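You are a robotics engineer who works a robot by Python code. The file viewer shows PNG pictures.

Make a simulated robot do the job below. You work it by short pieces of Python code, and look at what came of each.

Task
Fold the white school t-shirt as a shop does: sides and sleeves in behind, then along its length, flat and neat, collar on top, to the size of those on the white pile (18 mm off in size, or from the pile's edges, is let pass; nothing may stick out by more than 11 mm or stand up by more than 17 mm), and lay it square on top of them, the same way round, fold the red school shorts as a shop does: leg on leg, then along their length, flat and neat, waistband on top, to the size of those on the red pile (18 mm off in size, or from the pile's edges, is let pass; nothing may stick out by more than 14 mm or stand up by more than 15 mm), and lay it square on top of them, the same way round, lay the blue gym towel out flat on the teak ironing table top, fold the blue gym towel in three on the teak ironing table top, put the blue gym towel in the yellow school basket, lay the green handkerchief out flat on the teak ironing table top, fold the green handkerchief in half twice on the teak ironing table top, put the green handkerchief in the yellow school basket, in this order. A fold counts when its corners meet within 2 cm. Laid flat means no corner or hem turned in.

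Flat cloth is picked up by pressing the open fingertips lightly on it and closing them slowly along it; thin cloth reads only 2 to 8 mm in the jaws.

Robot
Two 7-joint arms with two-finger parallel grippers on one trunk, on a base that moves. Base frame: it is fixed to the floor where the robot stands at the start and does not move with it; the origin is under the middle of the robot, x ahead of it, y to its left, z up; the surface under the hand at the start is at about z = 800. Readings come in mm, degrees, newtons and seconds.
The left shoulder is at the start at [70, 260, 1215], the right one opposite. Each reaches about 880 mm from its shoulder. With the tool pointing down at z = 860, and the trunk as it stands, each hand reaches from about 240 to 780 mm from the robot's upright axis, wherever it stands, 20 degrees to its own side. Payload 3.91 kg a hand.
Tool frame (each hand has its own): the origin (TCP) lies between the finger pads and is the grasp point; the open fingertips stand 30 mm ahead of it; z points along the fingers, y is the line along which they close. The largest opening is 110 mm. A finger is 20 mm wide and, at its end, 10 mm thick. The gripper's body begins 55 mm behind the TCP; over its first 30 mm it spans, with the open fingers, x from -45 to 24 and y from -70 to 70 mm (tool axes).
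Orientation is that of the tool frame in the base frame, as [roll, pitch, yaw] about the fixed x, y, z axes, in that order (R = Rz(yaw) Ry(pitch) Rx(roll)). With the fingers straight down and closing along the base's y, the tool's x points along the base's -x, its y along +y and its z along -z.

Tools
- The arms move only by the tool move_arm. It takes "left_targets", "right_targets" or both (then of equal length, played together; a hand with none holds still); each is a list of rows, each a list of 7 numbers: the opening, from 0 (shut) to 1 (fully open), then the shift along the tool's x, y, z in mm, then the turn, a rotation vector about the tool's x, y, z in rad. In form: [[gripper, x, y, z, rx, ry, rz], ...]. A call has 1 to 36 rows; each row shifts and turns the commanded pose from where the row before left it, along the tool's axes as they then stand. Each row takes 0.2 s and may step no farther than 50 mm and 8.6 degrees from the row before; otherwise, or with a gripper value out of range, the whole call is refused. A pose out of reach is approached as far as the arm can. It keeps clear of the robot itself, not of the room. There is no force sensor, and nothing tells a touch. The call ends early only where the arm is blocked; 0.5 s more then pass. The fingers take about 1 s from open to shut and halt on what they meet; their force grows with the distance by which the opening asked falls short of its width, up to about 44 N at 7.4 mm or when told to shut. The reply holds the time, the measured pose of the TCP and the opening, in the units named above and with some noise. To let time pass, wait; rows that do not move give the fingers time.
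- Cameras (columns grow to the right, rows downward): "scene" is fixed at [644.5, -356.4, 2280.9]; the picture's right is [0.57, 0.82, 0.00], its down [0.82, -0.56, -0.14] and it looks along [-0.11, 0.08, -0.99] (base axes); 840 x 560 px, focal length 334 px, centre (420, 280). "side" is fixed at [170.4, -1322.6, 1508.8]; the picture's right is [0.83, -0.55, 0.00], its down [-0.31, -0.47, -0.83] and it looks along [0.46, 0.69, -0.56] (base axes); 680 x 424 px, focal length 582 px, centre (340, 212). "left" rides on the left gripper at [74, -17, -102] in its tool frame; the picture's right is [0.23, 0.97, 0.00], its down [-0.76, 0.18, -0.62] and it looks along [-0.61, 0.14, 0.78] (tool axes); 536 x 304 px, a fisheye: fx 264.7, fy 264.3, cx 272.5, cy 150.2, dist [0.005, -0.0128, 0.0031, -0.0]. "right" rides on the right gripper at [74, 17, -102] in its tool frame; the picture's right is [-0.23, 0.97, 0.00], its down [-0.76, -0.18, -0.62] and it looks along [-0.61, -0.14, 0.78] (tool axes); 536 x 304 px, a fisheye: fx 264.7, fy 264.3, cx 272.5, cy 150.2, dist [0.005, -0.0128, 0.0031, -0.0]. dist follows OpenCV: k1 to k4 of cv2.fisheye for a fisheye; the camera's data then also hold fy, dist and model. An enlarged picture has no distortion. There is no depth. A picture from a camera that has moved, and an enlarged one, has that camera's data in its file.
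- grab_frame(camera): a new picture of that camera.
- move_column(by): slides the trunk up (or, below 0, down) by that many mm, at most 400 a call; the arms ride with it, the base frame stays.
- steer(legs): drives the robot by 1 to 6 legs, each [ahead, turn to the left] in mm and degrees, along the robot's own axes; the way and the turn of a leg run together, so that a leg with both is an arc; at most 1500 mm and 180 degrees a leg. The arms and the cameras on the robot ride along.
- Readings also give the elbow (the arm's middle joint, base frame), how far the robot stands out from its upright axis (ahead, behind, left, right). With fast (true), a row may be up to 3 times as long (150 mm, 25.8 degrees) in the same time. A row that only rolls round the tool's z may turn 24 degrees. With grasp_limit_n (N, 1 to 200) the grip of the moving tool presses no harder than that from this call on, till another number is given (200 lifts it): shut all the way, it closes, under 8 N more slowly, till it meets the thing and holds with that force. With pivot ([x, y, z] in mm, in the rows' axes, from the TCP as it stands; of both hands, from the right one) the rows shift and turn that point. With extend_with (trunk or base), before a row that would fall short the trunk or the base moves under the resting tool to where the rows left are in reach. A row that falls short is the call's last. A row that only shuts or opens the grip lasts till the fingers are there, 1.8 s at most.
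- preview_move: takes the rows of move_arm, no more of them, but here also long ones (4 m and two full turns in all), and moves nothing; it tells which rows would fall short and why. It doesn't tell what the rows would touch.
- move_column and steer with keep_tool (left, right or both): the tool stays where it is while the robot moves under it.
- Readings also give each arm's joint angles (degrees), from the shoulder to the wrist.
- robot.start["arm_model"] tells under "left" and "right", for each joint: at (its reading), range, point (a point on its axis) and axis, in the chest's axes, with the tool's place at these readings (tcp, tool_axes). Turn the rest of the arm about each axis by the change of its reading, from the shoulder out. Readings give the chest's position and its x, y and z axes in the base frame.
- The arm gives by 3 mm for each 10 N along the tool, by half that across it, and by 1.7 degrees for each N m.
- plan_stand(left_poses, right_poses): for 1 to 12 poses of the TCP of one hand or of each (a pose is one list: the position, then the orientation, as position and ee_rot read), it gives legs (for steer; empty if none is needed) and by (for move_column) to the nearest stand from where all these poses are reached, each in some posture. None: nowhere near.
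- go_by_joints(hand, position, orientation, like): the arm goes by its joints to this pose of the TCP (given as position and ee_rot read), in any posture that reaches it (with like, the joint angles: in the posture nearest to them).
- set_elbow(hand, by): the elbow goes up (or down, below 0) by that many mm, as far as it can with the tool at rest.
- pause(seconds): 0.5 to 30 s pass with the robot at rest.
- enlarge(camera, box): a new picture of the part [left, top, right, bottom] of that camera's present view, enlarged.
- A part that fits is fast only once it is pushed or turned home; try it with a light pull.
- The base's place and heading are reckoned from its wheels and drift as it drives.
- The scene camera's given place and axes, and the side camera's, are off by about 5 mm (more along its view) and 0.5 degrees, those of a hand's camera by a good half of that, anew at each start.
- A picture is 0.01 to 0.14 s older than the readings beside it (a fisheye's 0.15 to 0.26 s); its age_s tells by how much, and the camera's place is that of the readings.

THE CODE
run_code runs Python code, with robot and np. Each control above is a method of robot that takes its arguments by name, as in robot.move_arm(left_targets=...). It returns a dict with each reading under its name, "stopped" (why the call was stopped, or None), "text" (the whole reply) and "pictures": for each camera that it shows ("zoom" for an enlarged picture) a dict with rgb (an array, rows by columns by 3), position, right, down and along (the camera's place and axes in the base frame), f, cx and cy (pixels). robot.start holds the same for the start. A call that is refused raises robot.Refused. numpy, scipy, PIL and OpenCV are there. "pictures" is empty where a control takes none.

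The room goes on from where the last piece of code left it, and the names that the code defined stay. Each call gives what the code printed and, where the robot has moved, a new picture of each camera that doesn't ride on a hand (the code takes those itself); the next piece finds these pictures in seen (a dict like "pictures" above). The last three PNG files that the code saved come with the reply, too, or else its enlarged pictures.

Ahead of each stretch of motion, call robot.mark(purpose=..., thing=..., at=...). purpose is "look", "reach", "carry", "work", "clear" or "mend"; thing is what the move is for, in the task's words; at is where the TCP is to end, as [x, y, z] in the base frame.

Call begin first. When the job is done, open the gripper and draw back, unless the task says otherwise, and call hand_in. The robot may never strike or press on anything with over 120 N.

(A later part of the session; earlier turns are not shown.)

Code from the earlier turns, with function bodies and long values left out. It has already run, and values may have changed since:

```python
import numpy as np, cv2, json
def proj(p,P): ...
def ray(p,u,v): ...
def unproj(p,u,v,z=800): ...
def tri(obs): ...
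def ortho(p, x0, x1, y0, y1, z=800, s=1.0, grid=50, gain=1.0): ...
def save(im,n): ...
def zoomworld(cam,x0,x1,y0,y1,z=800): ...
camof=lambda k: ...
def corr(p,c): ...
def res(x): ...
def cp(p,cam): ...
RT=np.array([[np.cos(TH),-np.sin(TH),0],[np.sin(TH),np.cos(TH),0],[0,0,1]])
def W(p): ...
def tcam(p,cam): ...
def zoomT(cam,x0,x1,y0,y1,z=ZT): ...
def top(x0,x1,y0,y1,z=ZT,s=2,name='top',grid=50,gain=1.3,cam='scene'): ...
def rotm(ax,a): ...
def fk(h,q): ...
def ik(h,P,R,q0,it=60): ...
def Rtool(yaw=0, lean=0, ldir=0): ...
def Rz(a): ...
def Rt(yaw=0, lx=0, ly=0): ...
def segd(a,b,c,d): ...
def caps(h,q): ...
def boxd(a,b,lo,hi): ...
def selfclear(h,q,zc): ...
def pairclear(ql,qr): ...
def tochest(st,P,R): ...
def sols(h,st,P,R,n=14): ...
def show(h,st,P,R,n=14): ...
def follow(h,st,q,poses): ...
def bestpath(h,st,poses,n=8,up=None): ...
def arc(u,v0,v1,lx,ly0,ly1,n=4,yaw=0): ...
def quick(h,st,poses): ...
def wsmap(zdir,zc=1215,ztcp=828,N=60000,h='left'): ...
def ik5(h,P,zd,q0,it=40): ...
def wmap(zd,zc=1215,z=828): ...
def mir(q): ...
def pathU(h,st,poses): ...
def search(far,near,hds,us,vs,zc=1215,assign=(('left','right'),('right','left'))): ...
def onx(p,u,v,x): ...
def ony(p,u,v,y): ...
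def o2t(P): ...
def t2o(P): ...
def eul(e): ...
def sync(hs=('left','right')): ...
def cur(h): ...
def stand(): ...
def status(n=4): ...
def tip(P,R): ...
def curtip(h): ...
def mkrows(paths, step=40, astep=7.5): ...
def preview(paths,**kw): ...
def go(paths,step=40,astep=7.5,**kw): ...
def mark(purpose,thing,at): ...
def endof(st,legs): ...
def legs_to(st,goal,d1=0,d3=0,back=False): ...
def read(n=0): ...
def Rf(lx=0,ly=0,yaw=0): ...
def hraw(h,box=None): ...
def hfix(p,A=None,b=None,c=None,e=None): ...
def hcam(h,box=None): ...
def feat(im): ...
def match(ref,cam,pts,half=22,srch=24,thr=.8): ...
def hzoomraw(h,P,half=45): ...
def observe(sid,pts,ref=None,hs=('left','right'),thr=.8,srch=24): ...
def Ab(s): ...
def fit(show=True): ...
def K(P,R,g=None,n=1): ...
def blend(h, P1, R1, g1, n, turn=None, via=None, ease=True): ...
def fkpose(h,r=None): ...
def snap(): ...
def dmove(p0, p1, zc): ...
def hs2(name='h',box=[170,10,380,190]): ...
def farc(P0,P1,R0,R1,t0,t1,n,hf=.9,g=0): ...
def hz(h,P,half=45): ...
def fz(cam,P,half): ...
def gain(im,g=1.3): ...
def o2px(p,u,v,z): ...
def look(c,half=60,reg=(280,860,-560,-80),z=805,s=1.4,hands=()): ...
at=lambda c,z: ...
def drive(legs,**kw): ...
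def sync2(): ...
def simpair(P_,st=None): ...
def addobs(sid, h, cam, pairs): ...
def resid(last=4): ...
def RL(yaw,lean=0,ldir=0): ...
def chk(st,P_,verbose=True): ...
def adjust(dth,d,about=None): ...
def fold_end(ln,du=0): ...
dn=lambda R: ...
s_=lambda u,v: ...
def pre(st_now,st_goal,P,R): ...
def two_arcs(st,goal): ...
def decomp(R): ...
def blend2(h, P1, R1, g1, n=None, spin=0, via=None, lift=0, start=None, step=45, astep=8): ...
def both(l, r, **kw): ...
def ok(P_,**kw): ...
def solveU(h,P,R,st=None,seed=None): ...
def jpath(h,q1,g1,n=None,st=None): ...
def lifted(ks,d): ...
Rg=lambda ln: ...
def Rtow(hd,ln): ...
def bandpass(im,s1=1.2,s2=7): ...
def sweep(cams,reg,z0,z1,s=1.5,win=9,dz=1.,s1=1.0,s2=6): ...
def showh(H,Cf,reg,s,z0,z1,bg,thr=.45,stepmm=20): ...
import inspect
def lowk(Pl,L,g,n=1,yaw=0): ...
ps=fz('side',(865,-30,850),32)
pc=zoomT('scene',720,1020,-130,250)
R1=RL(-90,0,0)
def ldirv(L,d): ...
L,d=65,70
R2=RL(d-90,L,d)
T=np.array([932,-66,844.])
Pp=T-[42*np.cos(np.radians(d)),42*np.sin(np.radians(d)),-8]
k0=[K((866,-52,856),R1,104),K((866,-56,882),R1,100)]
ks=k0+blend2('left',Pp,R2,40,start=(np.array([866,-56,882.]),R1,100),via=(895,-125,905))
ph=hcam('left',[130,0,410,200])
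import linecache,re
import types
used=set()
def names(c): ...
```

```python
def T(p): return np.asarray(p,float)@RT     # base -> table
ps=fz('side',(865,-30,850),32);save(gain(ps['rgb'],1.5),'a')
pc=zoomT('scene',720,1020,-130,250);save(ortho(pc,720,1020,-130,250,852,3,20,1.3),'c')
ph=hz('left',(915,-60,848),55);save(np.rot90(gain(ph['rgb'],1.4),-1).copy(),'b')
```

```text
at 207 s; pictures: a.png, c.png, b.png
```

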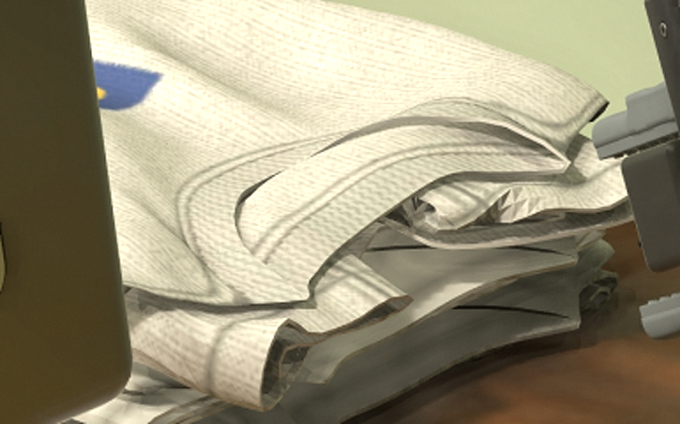

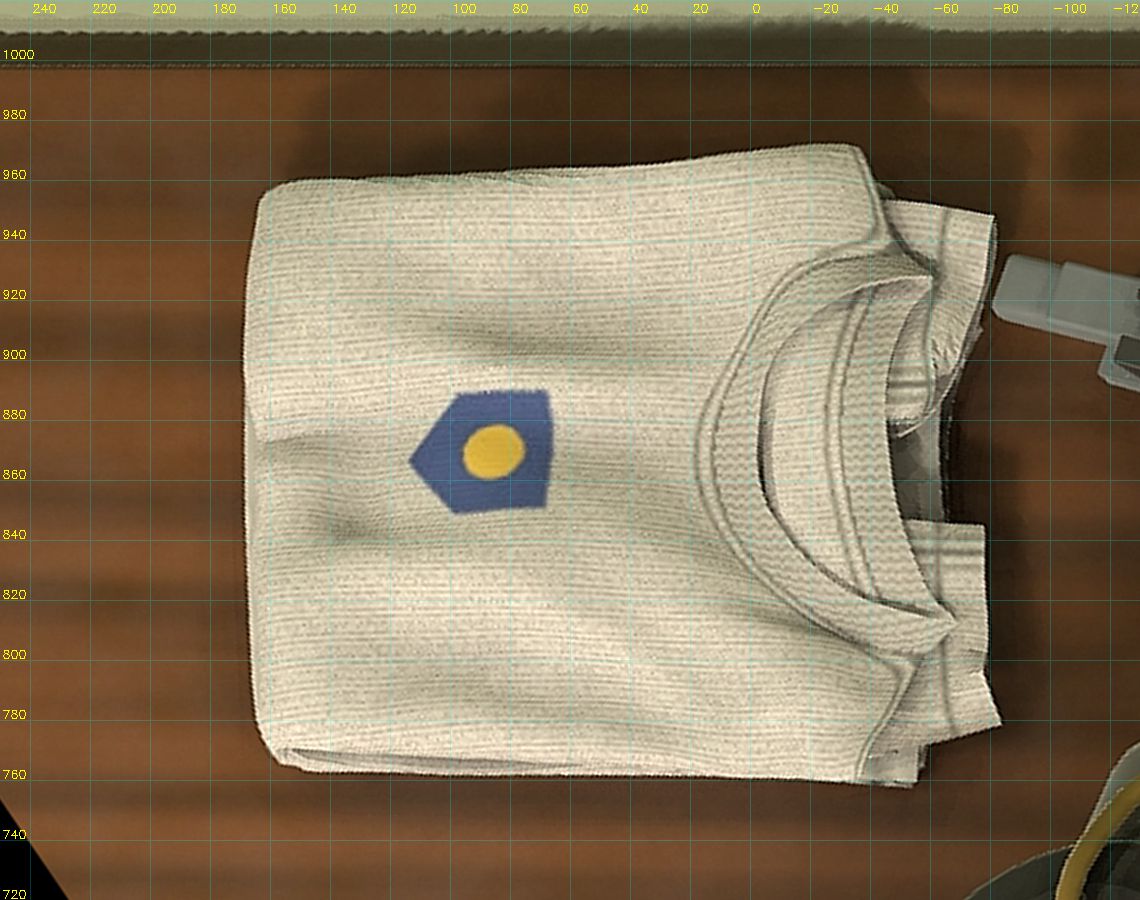

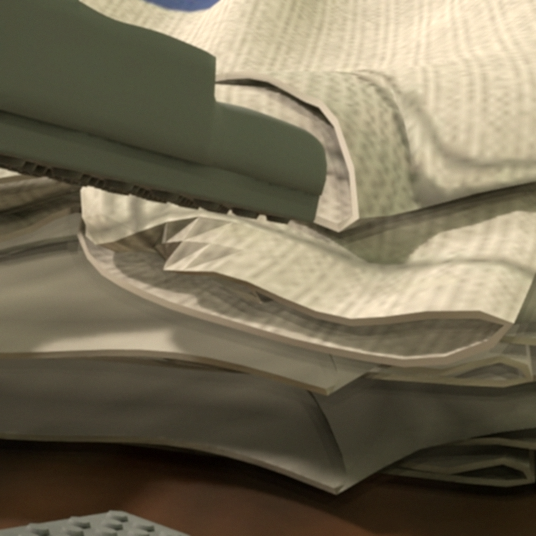

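```python
def curve3(p1,pts1,p2,pts2,zs=np.arange(815,900,.25)):
    # for points on an edge in p1, the height at which they meet the same edge (polyline) in p2
    out=[];Q=np.array(pts2,float)
    for a in pts1:
        best=None
        for z in zs:
            X=unproj(p1,*a,z);uv=proj(p2,X)
            d=min(np.linalg.norm(uv-(A+np.clip((uv-A)@(B-A)/((B-A)@(B-A)),0,1)*(B-A))) for A,B in zip(Q,Q[1:]))
            if best is None or d<best[0]: best=(d,X)
        out.append(np.append(best[1],best[0]))
    return np.round(out,1)
side_edge=[(312,285),(345,243),(410,195),(460,172),(520,172),(570,172)]
print(curve3(pc,[o2px(pc,u,v,852) for u,v in((830,-56),(847,-51),(862,-48),(877,-46),(900,-46),(915,-52))],ps,side_edge))
print('far flap inner',tri([(ps,440,228),(pc,*o2px(pc,880,-58,852))]))
print('near flap inner',tri([(ps,410,298),(pc,*o2px(pc,845,-78,852))]))
ph=hz('left',(865,-55,852),40);save(np.rot90(gain(ph['rgb'],1.5),-1).copy(),'b')
save(gain(fz('side',(865,-50,852),18)['rgb'],1.5),'a')
```

```text
[[830.6 -55.1 849.2   0.2]
 [846.5 -51.6 853.5   0.3]
 [861.1 -49.1 855.    0.1]
 [875.5 -47.9 857.    0.1]
 [898.6 -47.7 856.5   0.3]
 [914.8 -52.2 852.5   0.1]]
far flap inner (array([880.24, -55.22, 847.13]), [1.5527604124532413, 1.552760412453164])
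near flap inner (array([847.17, -73.74, 841.11]), [0.8584308556964836, 0.8584308556965211])
at 207 s; pictures: b.png, a.png
```

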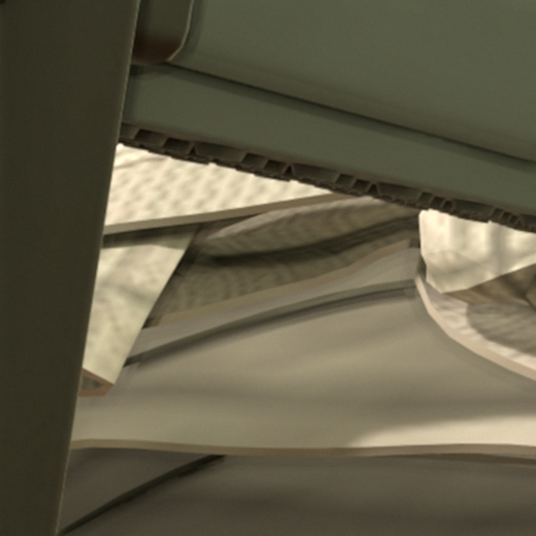

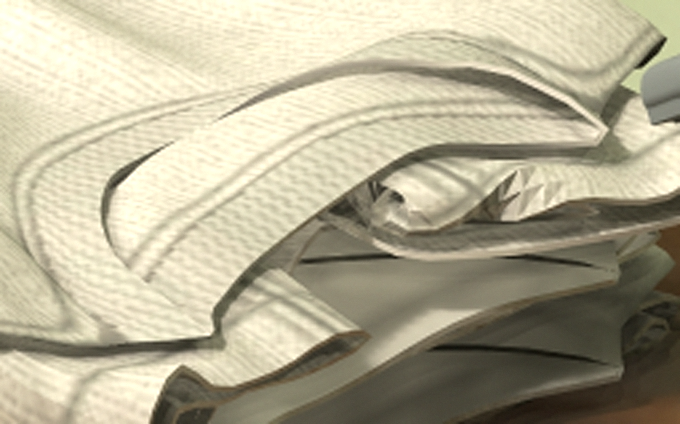

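```python
def lowK(Pl,L,d,g,n=1):
    R=RL(d-90,L,d);y=R[:,1]*np.sign(R[2,1]);return K(np.array(Pl,float)+y*g/2,R,g,n)
def lowP(Pl,L,d,g):
    R=RL(d-90,L,d);y=R[:,1]*np.sign(R[2,1]);return np.array(Pl,float)+y*g/2
L,d=65,84
R3=RL(d-90,L,d)
ks=blend2('left',lowP((858,-78,856),L,d,22),R3,22,via=(885,-105,866))+[lowK((860,-62,851.5),L,d,22),lowK((861,-50,850),L,d,22),lowK((862,-39,850),L,d,22)]
print(ok({'left':ks+[lowK((864,-50,888),L,d,0),lowK((864,-58,850),L,d,0)]}))
mark('reach','white school t-shirt',lowP((862,-39,850),L,d,22)-R3[:,2]*30)
go({'left':ks});status()
ph=hz('left',(862,-45,855),50);save(np.rot90(gain(ph['rgb'],1.4),-1).copy(),'b')
save(gain(fz('side',(865,-50,855),24)['rgb'],1.4),'a')
```

```text
(True, 'every row is in reach')
left tcp [858.3 -63.6 873.9] err [-1.3 -2.2  1.3] rerr 0.1 gap 22.2 q [ 63  -6 -63  12 -71 -97 -85] elb [ 644. -152. 1118.]
right tcp [ 663.8 -726.7 1068.2] err [-0.4  0.9 -0.5] rerr 0.1 gap 39.9 q [ 122   65 -120  134  -70   -8   47] elb [ 455. -937. 1357.]
t 208.7 stand [ 230.8 -341.6   -0.8 1272.7]
at 209 s; pictures: scene, side, b.png, a.png
```

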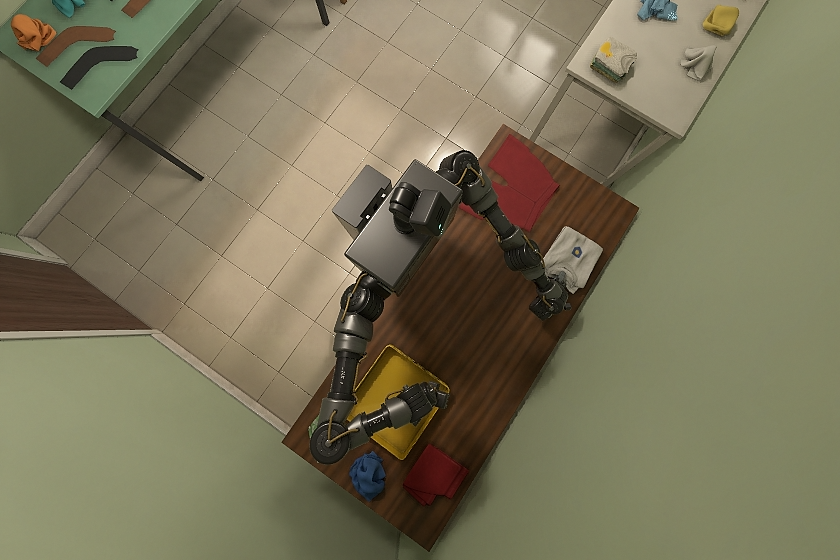

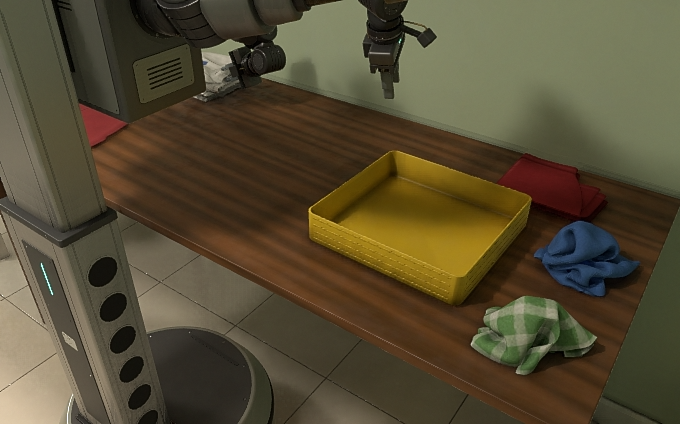

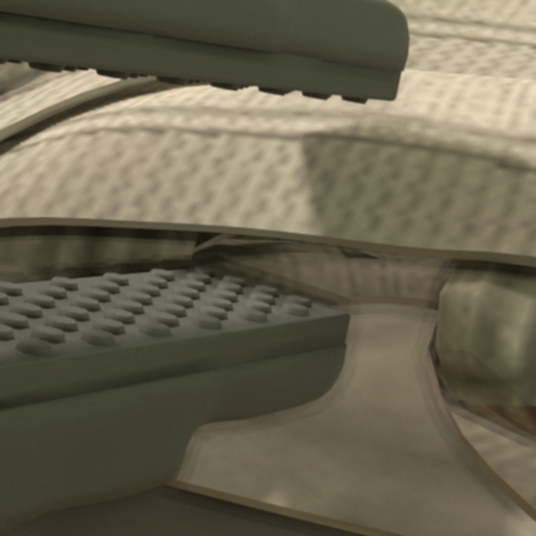

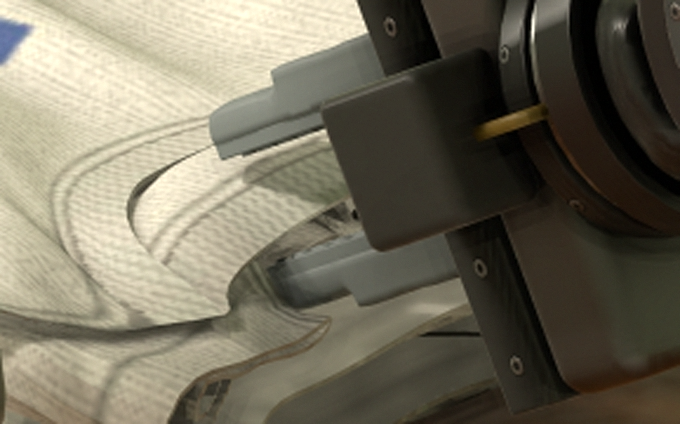

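```python
ps=fz('side',(865,-50,855),24);pc=zoomT('scene',720,1020,-130,250);save(ortho(pc,720,1020,-130,250,855,3,20,1.3),'c')
ph=hz('left',(862,-45,855),50)
n=ph['rgb'].shape[0]
hp=[(y,n-1-x) for x,y in((0,220),(100,222),(200,228),(300,238),(400,248),(535,260))]  # undo the picture's rotation
print(curve3(ps,[(232,290),(245,262),(280,238),(320,213),(350,198)],ph,hp))
print(curtip('left'))
```

```text
[[828.8 -49.5 849.5  46. ]
 [832.  -50.9 855.   16.8]
 [837.2 -56.8 860.   11.5]
 [843.4 -63.1 865.    9.3]
 [847.3 -68.4 868.2  13.8]]
[862.49 -34.38 859.97]
at 209 s; pictures: c.png
```

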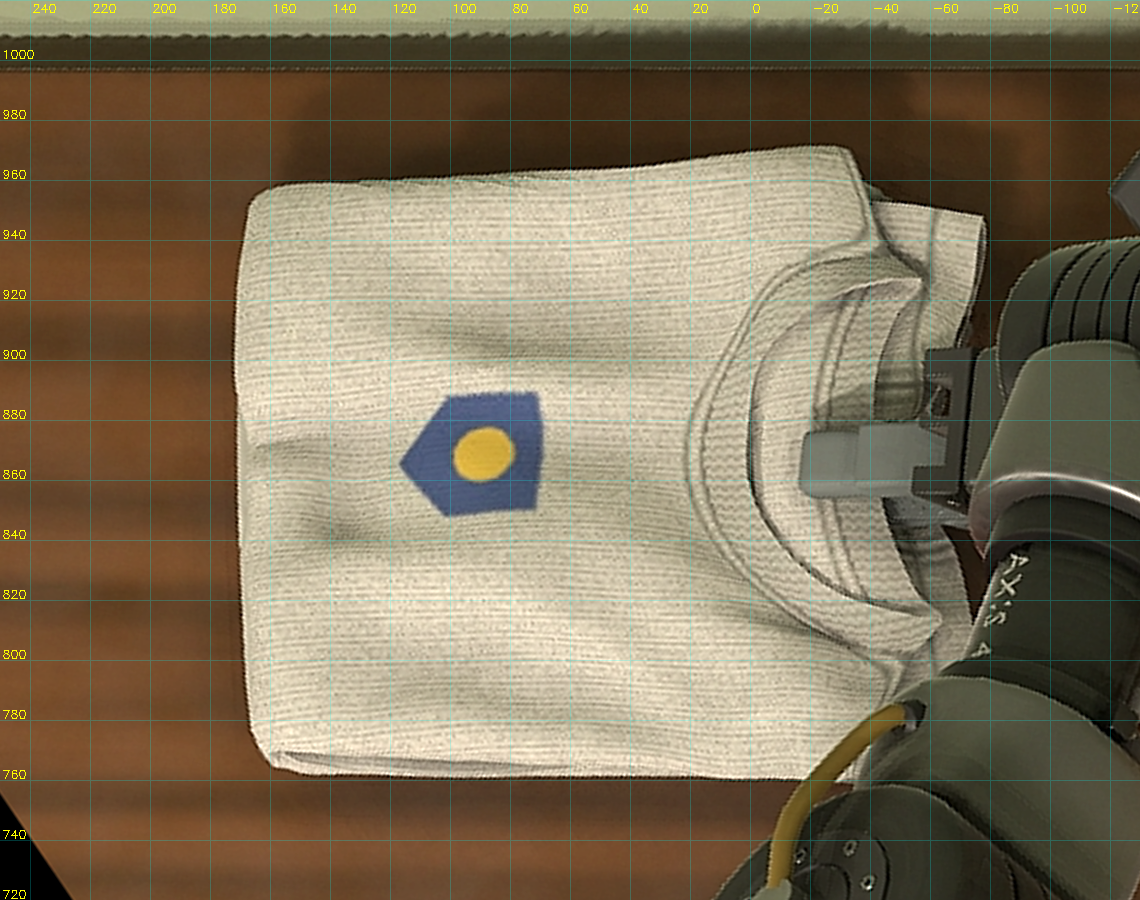

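```python
mark('work','white school t-shirt',(864,-65,900))
go({'left':[lowK((863,-38,854),L,d,20),lowK((864,-30,855),L,d,16)]+[lowK((864,-30,855.5),L,d,g) for g in(10,4,0,0)]+[lowK((864,-32,866),L,d,0),lowK((864,-35,878),L,d,0)]});status()
ph=hz('left',(864,-35,868),60);save(np.rot90(gain(ph['rgb'],1.4),-1).copy(),'b')
save(gain(fz('side',(865,-40,860),32)['rgb'],1.4),'a')
pc=zoomT('scene',720,1020,-130,250);save(ortho(pc,720,1020,-130,250,855,3,20,1.3),'c')
```

```text
left tcp [860.  -61.1 890.7] err [-1.1  0.9  0. ] rerr 0.2 gap 4.0 q [ 65  -6 -62  11 -77 -98 -81] elb [ 646. -153. 1127.]
right tcp [ 664.1 -726.5 1068.3] err [-0.1  1.1 -0.4] rerr 0.1 gap 39.9 q [ 122   65 -120  134  -70   -8   47] elb [ 455. -937. 1357.]
t 211.3 stand [ 231.  -341.4   -0.8 1272.7]
at 211 s; pictures: scene, side, b.png, a.png, c.png
```

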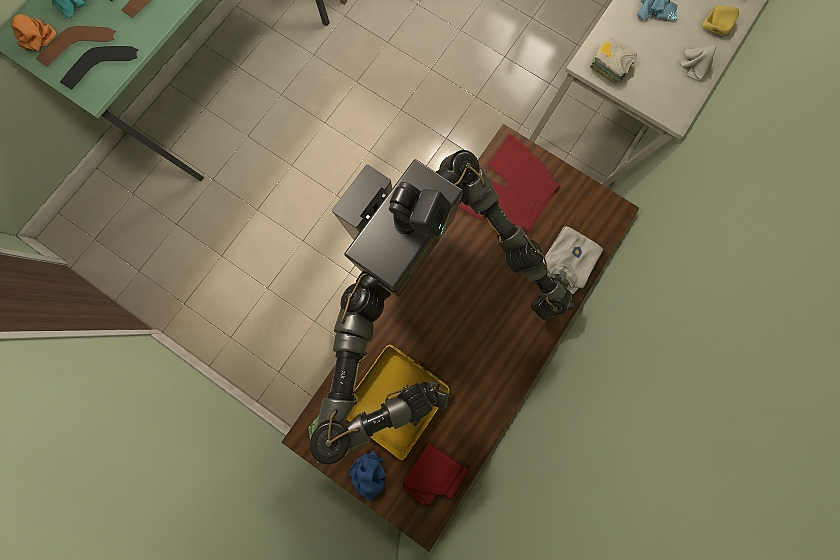

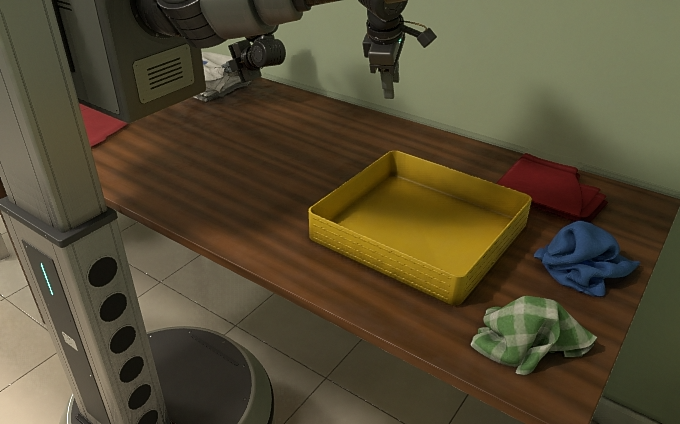

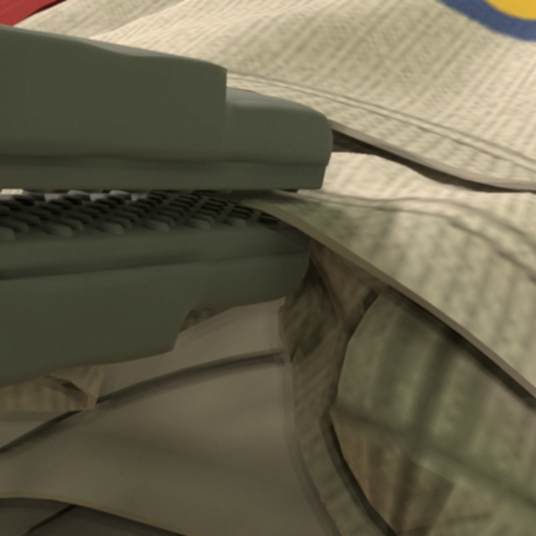

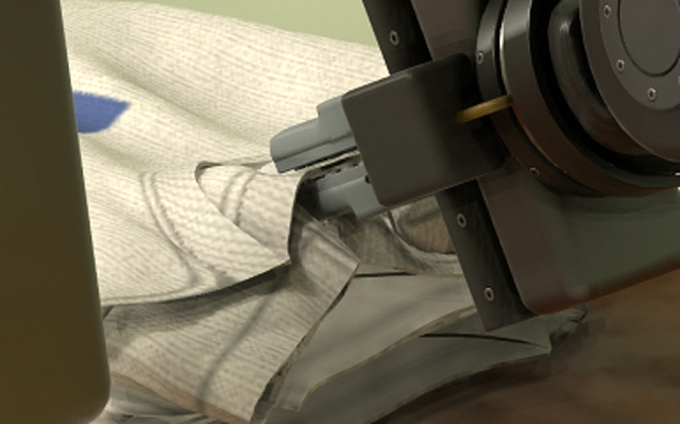

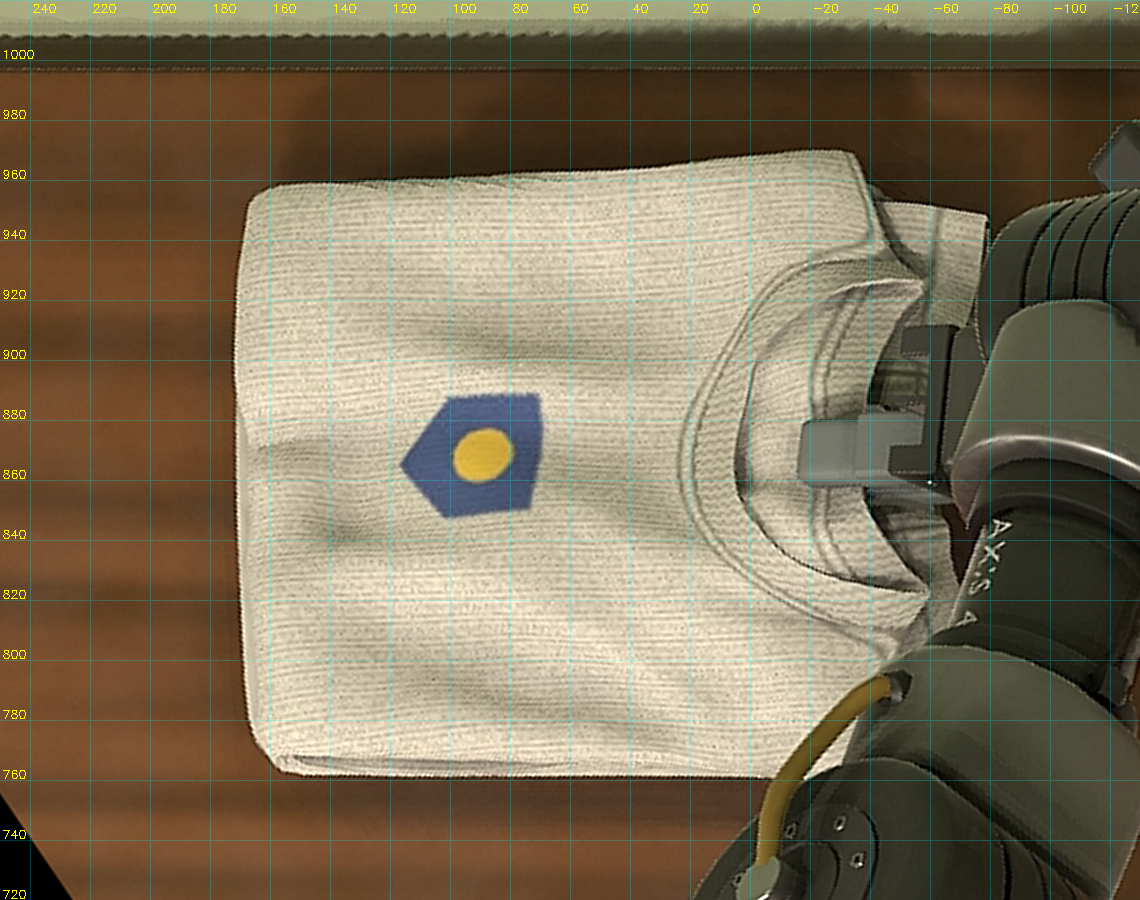

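```python
go({'left':[lowK((864,-41,884),L,d,0),lowK((864,-47,886),L,d,0),lowK((864,-52,882),L,d,0)]});status()
ph=hz('left',(864,-50,868),70);save(np.rot90(gain(ph['rgb'],1.4),-1).copy(),'b')
save(gain(fz('side',(865,-40,860),32)['rgb'],1.4),'a')
pc=zoomT('scene',720,1020,-130,250);save(ortho(pc,720,1020,-130,250,855,3,20,1.3),'c')
```

```text
left tcp [858.7 -78.8 894.1] err [-2.5  0.2 -0.6] rerr 0.2 gap 4.0 q [ 65  -8 -61   9 -76 -98 -82] elb [ 644. -170. 1134.]
right tcp [ 664.1 -726.6 1068.3] err [-0.1  1.  -0.4] rerr 0.1 gap 39.9 q [ 122   65 -120  134  -70   -8   47] elb [ 455. -937. 1357.]
t 212.4 stand [ 231.  -341.5   -0.8 1272.7]
at 213 s; pictures: scene, side, b.png, a.png, c.png
```

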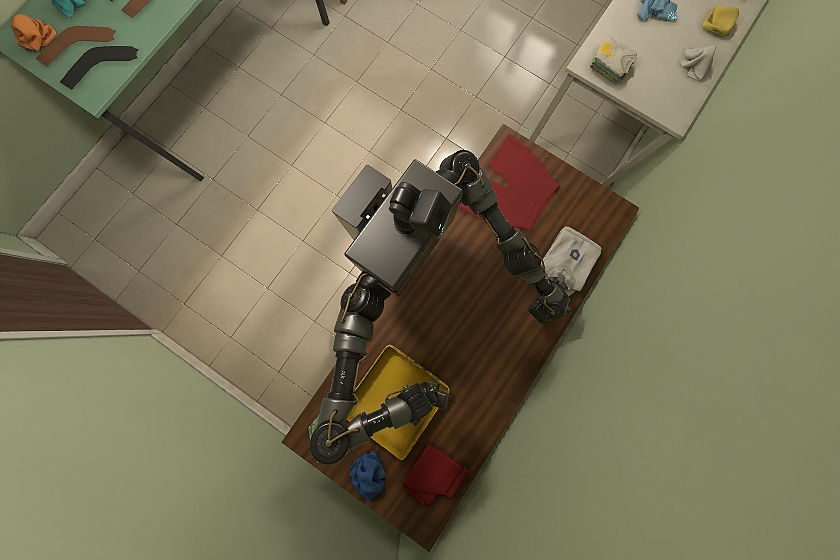

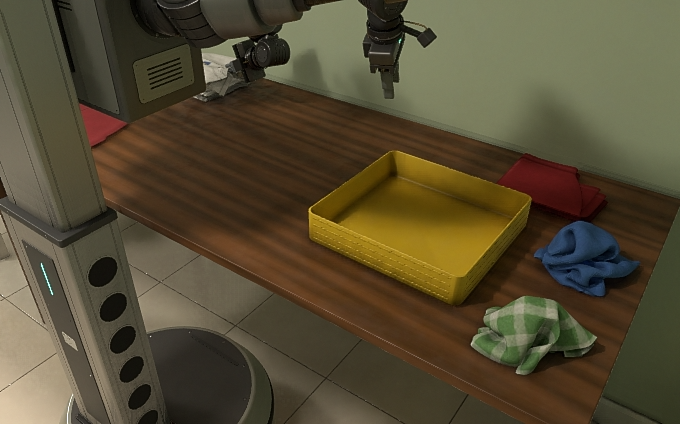

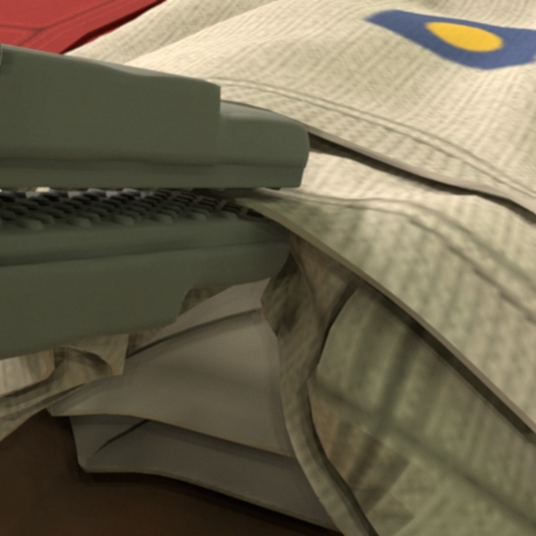

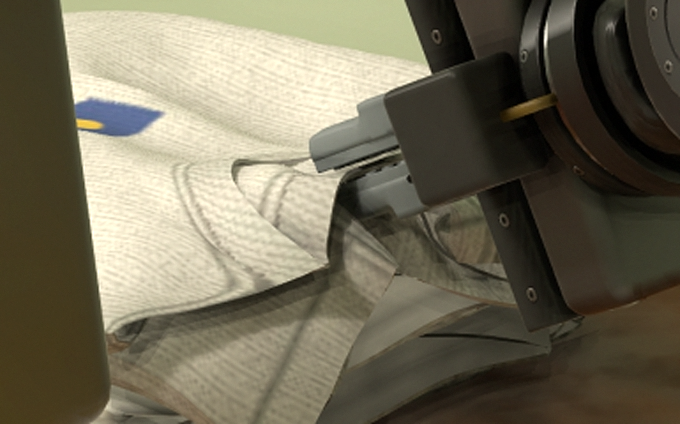

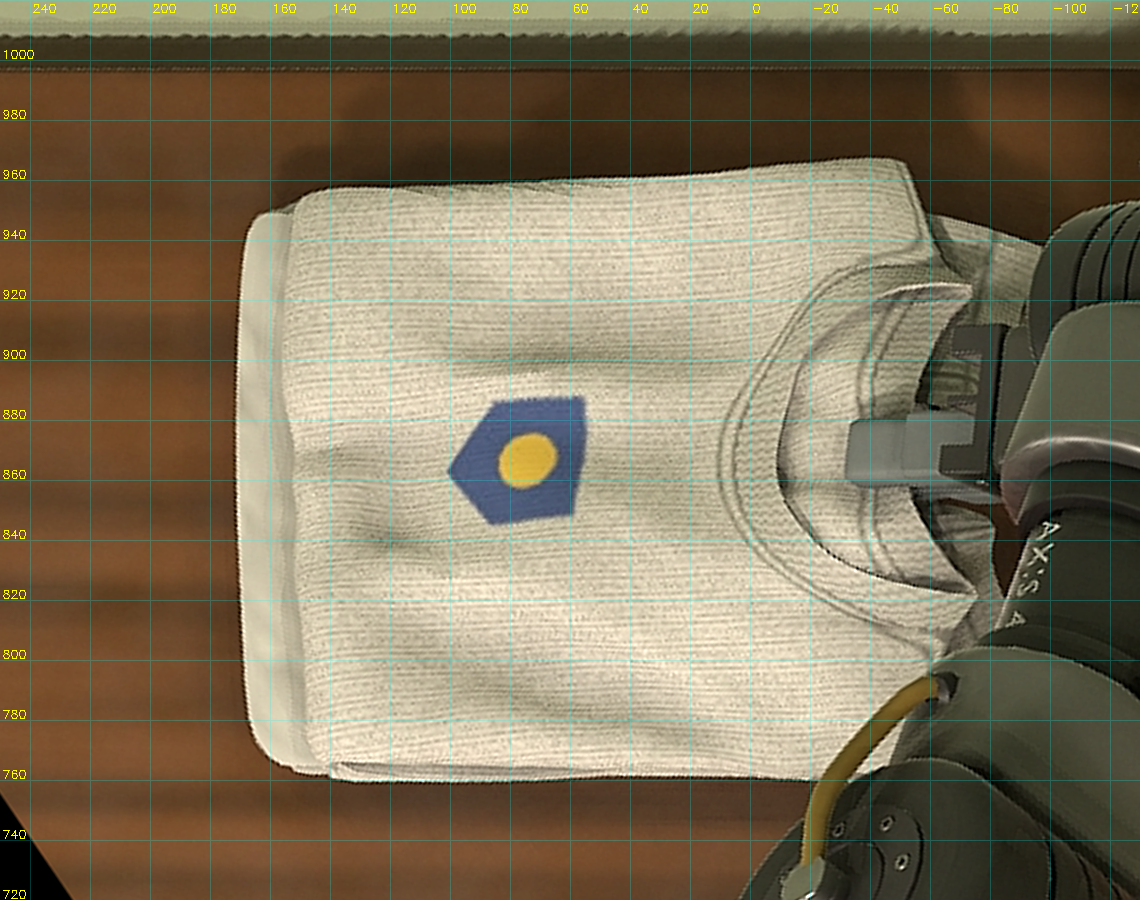

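```python
mark('mend','white school t-shirt',(861,-74,895))
go({'left':[lowK((864,-48,880),L,d,0),lowK((864,-47,879),L,d,7),lowK((864,-47,879),L,d,14,2)]});status()
ph=hz('left',(864,-46,868),60);save(np.rot90(gain(ph['rgb'],1.5),-1).copy(),'b')
save(gain(fz('side',(865,-50,865),22)['rgb'],1.6),'a')
```

```text
left tcp [859.9 -71.4 898.7] err [-1.6 -0.3  0.7] rerr 0.3 gap 13.9 q [ 66  -8 -61   9 -79 -98 -80] elb [ 649. -167. 1136.]
right tcp [ 664.  -726.5 1068.3] err [-0.2  1.1 -0.4] rerr 0.1 gap 39.9 q [ 122   65 -120  134  -70   -8   47] elb [ 455. -937. 1357.]
t 213.9 stand [ 230.9 -341.5   -0.8 1272.7]
at 214 s; pictures: scene, side, b.png, a.png
```

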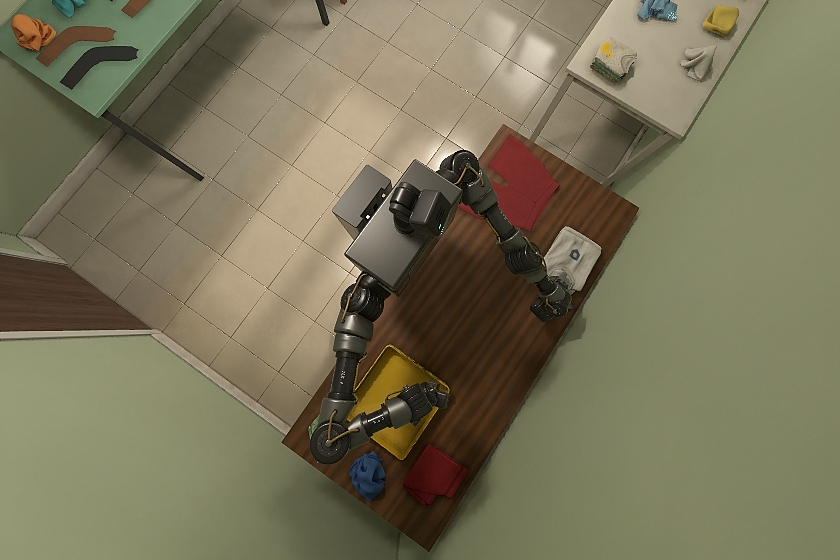

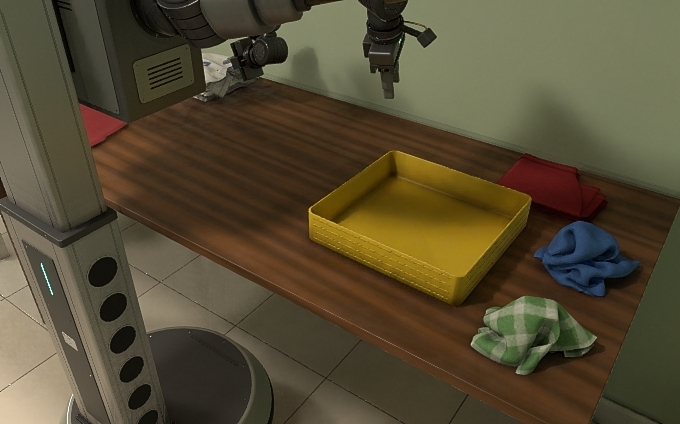

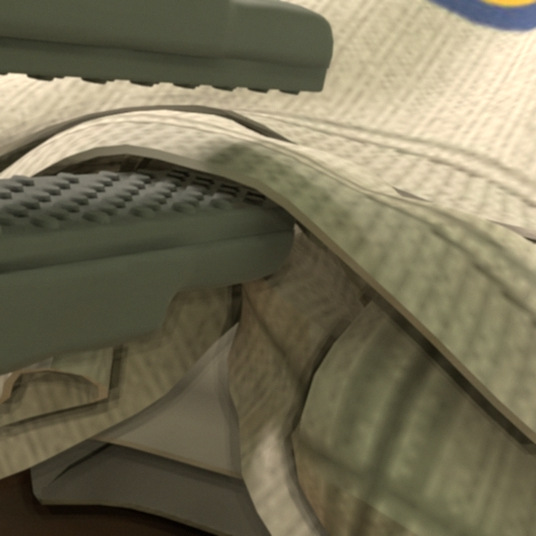

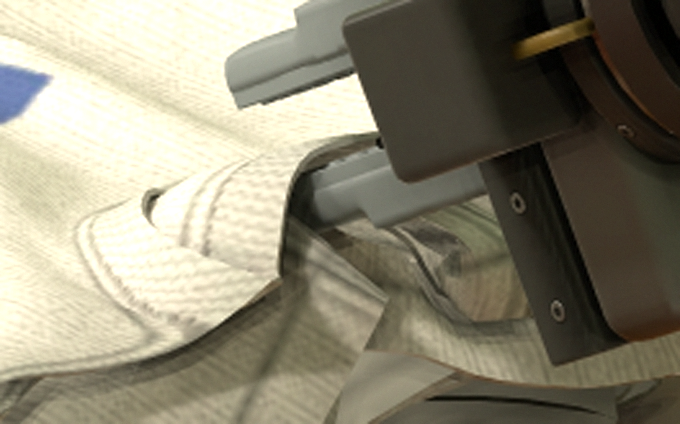

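```python
go({'left':[lowK((864,-47,880),L,d,7),lowK((864,-47,880),L,d,0,2),lowK((864,-45,890),L,d,0),lowK((864,-42,900),L,d,0)]});status()
ph=hz('left',(864,-42,885),70);save(np.rot90(gain(ph['rgb'],1.6),-1).copy(),'b')
save(gain(fz('side',(865,-45,870),26)['rgb'],1.7),'a')
pc=zoomT('scene',720,1020,-130,250);save(ortho(pc,720,1020,-130,250,855,3,20,1.3),'c')
```

```text
left tcp [858.1 -68.6 911.9] err [-3.1  0.4 -0.8] rerr 0.2 gap 1.9 q [ 69 -11 -73   2 -83 -86 -76] elb [ 648. -190. 1153.]
right tcp [ 663.9 -727.  1068.3] err [-0.3  0.6 -0.4] rerr 0.1 gap 39.9 q [ 122   65 -120  134  -70   -8   47] elb [ 455. -937. 1357.]
t 215.4 stand [ 230.8 -342.    -0.8 1272.4]
at 216 s; pictures: scene, side, b.png, a.png, c.png
```

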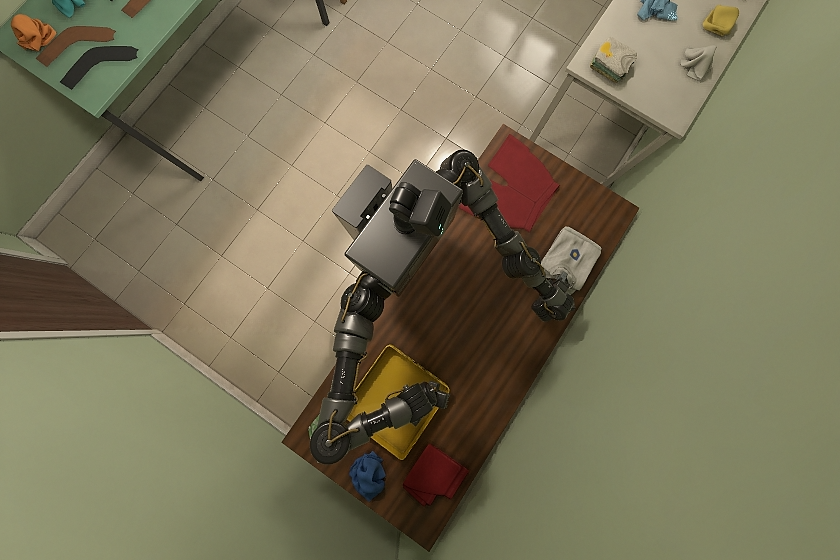

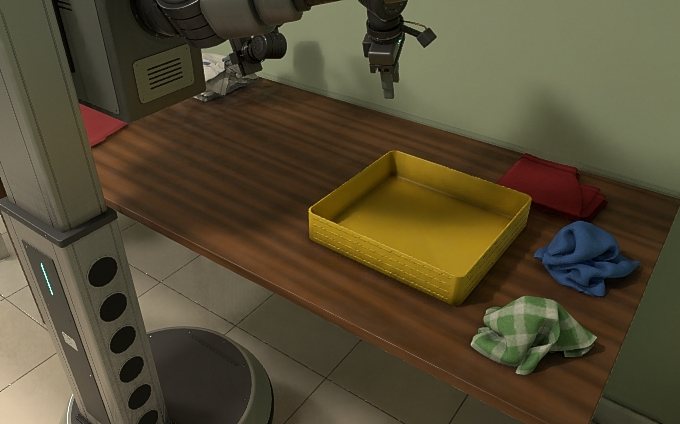

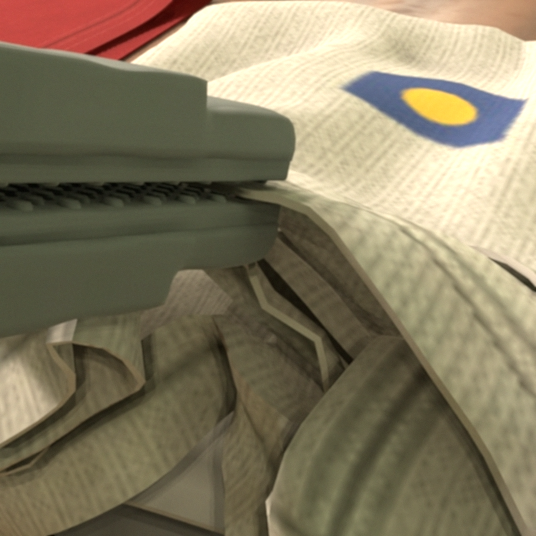

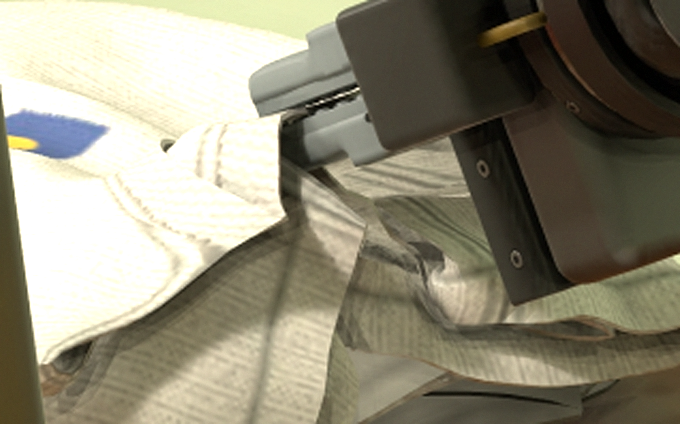

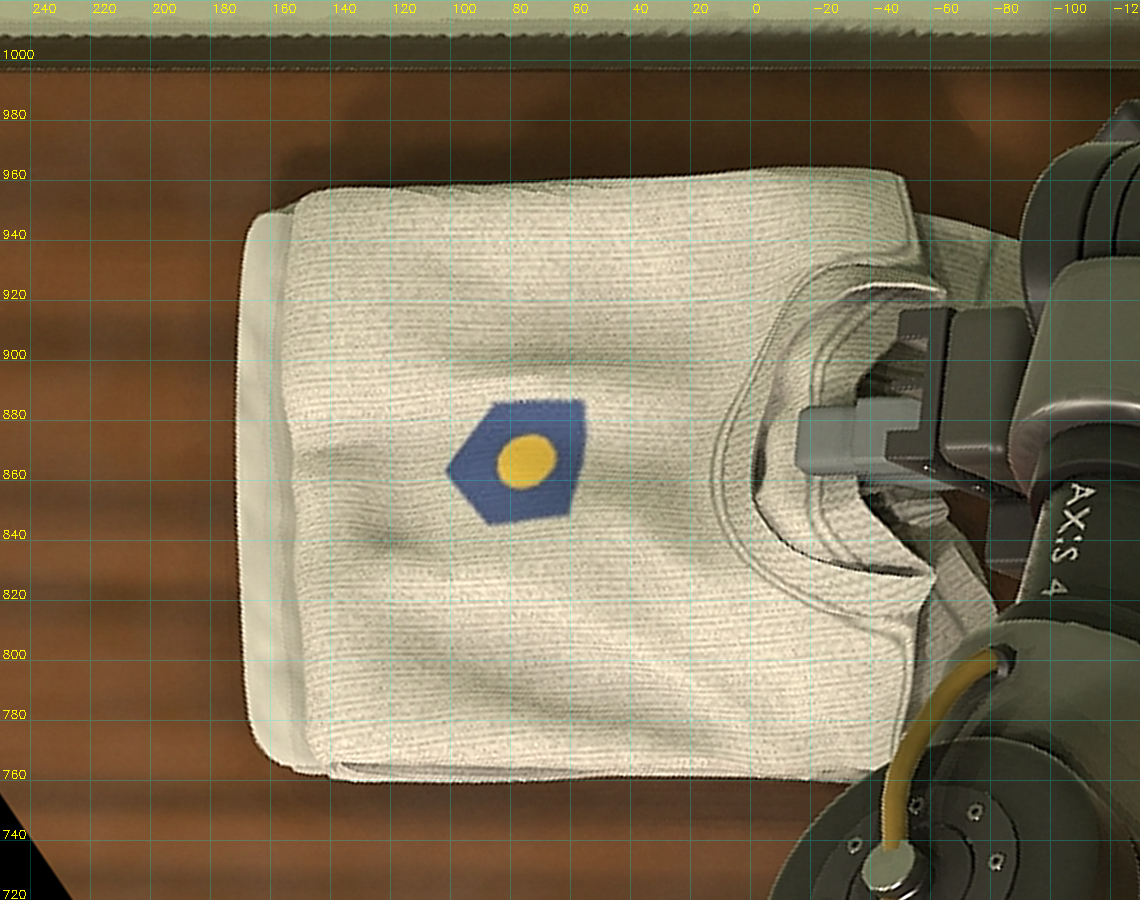

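```python
ph=hz('left',(860,-42,884),36);save(np.rot90(gain(ph['rgb'],2.2),-1).copy(),'b')
ps=fz('side',(858,-45,882),14);save(gain(ps['rgb'],2.0),'a')
ph2=hz('left',(850,-50,865),110);save(np.rot90(gain(ph2['rgb'],1.8),-1).copy(),'c')
```

```text
at 216 s; pictures: b.png, a.png, c.png
```

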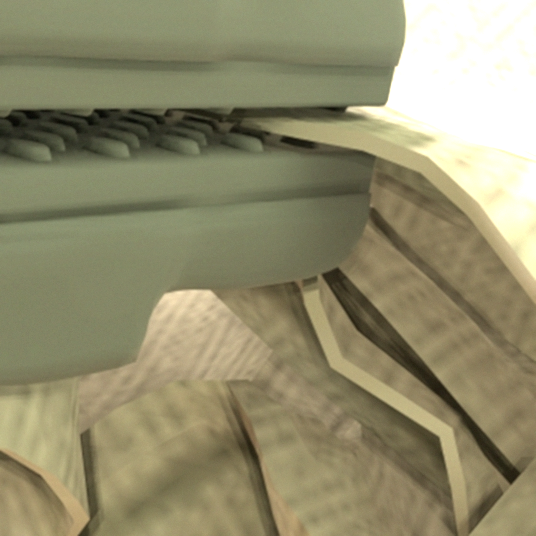

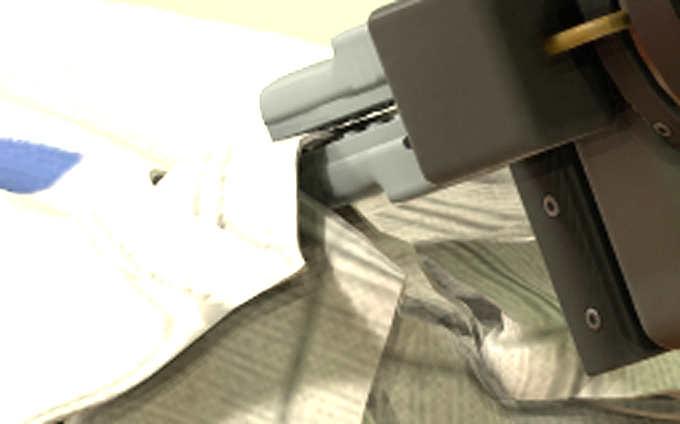

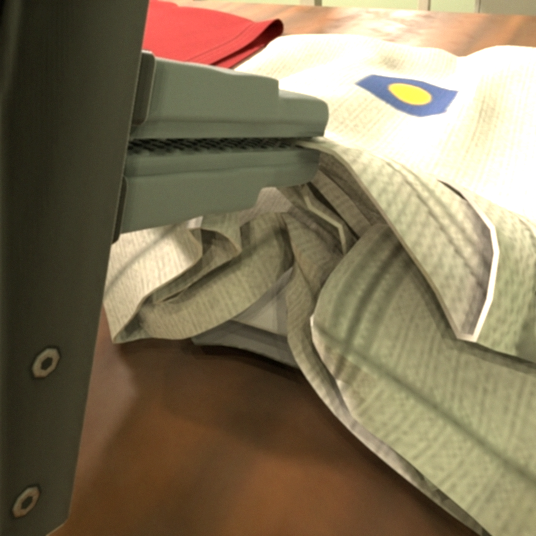

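```python
go({'left':[lowK((864,-41,900),L,d,7),lowK((864,-39,900),L,d,15,3)]});status()
ph=hz('left',(864,-42,885),70);save(np.rot90(gain(ph['rgb'],1.6),-1).copy(),'b')
save(gain(fz('side',(865,-45,870),26)['rgb'],1.5),'a')
```

```text
left tcp [860.6 -62.5 918. ] err [-0.9  0.4 -1.5] rerr 0.2 gap 14.9 q [ 70 -11 -73   2 -84 -86 -76] elb [ 649. -185. 1154.]
right tcp [ 664.  -726.7 1068.3] err [-0.2  0.9 -0.4] rerr 0.1 gap 39.9 q [ 122   65 -120  134  -70   -8   47] elb [ 455. -937. 1357.]
t 216.7 stand [ 231.  -341.6   -0.8 1272.4]
at 217 s; pictures: scene, side, b.png, a.png
```

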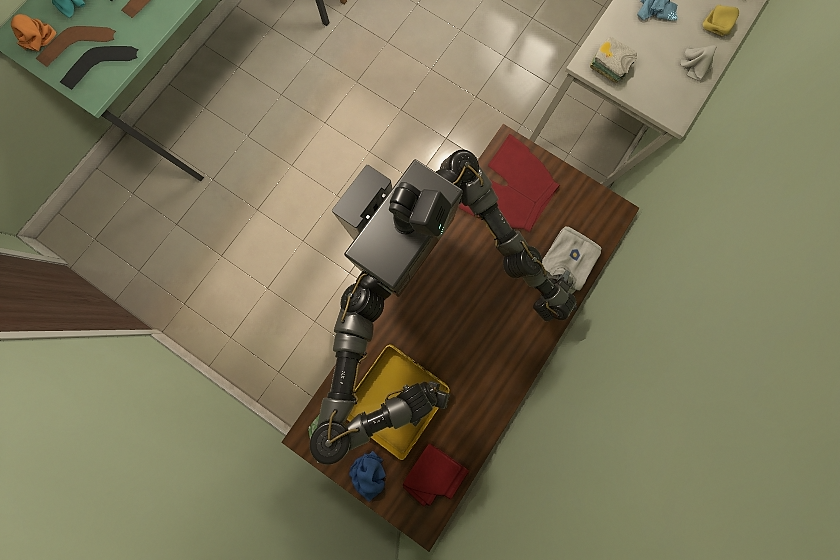

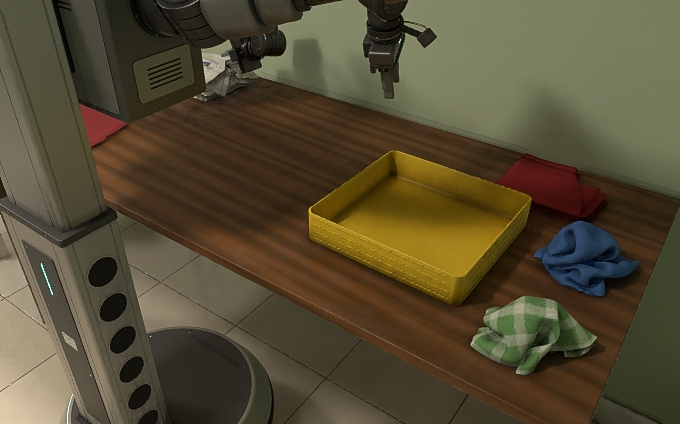

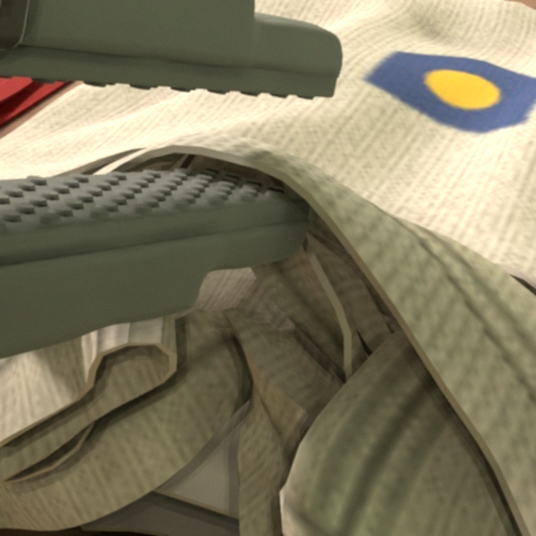

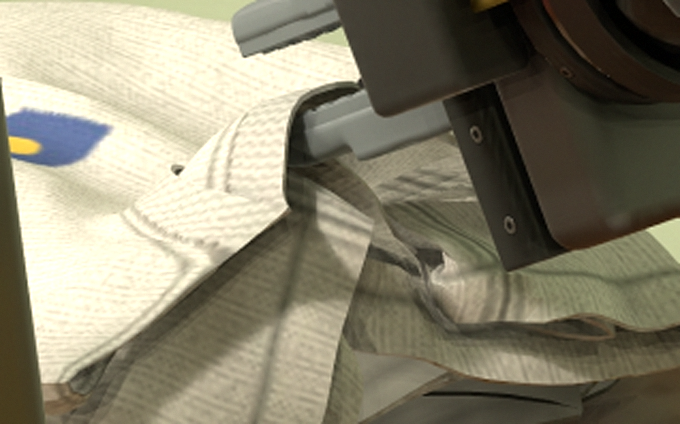

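```python
pc0=zoomT('scene',720,1020,-150,230)
mark('work','white school t-shirt',(861,-80,930))
go({'left':[lowK((865,-39,900),L,d,7),lowK((865,-39,900),L,d,0,2),lowK((866,-42,910),L,d,0),lowK((866,-48,916),L,d,0),lowK((866,-54,916),L,d,0)]});status()
ph=hz('left',(864,-52,895),80);save(np.rot90(gain(ph['rgb'],1.5),-1).copy(),'b')
save(gain(fz('side',(865,-45,870),34)['rgb'],1.4),'a')
pc=zoomT('scene',720,1020,-150,230);save(np.hstack([ortho(q,720,1020,-150,230,855,2.2,20,1.3) for q in(pc0,pc)]),'c')
```

```text
left tcp [862.  -82.4 928.7] err [-1.2 -1.4  0. ] rerr 0.2 gap 1.9 q [ 70 -12 -66   2 -83 -92 -77] elb [ 652. -192. 1164.]
right tcp [ 664.  -726.7 1068.2] err [-0.2  0.9 -0.5] rerr 0.1 gap 39.9 q [ 122   65 -120  134  -70   -8   47] elb [ 455. -937. 1357.]
t 218.7 stand [ 229.9 -340.8   -0.8 1273. ]
at 219 s; pictures: scene, side, b.png, a.png, c.png
```

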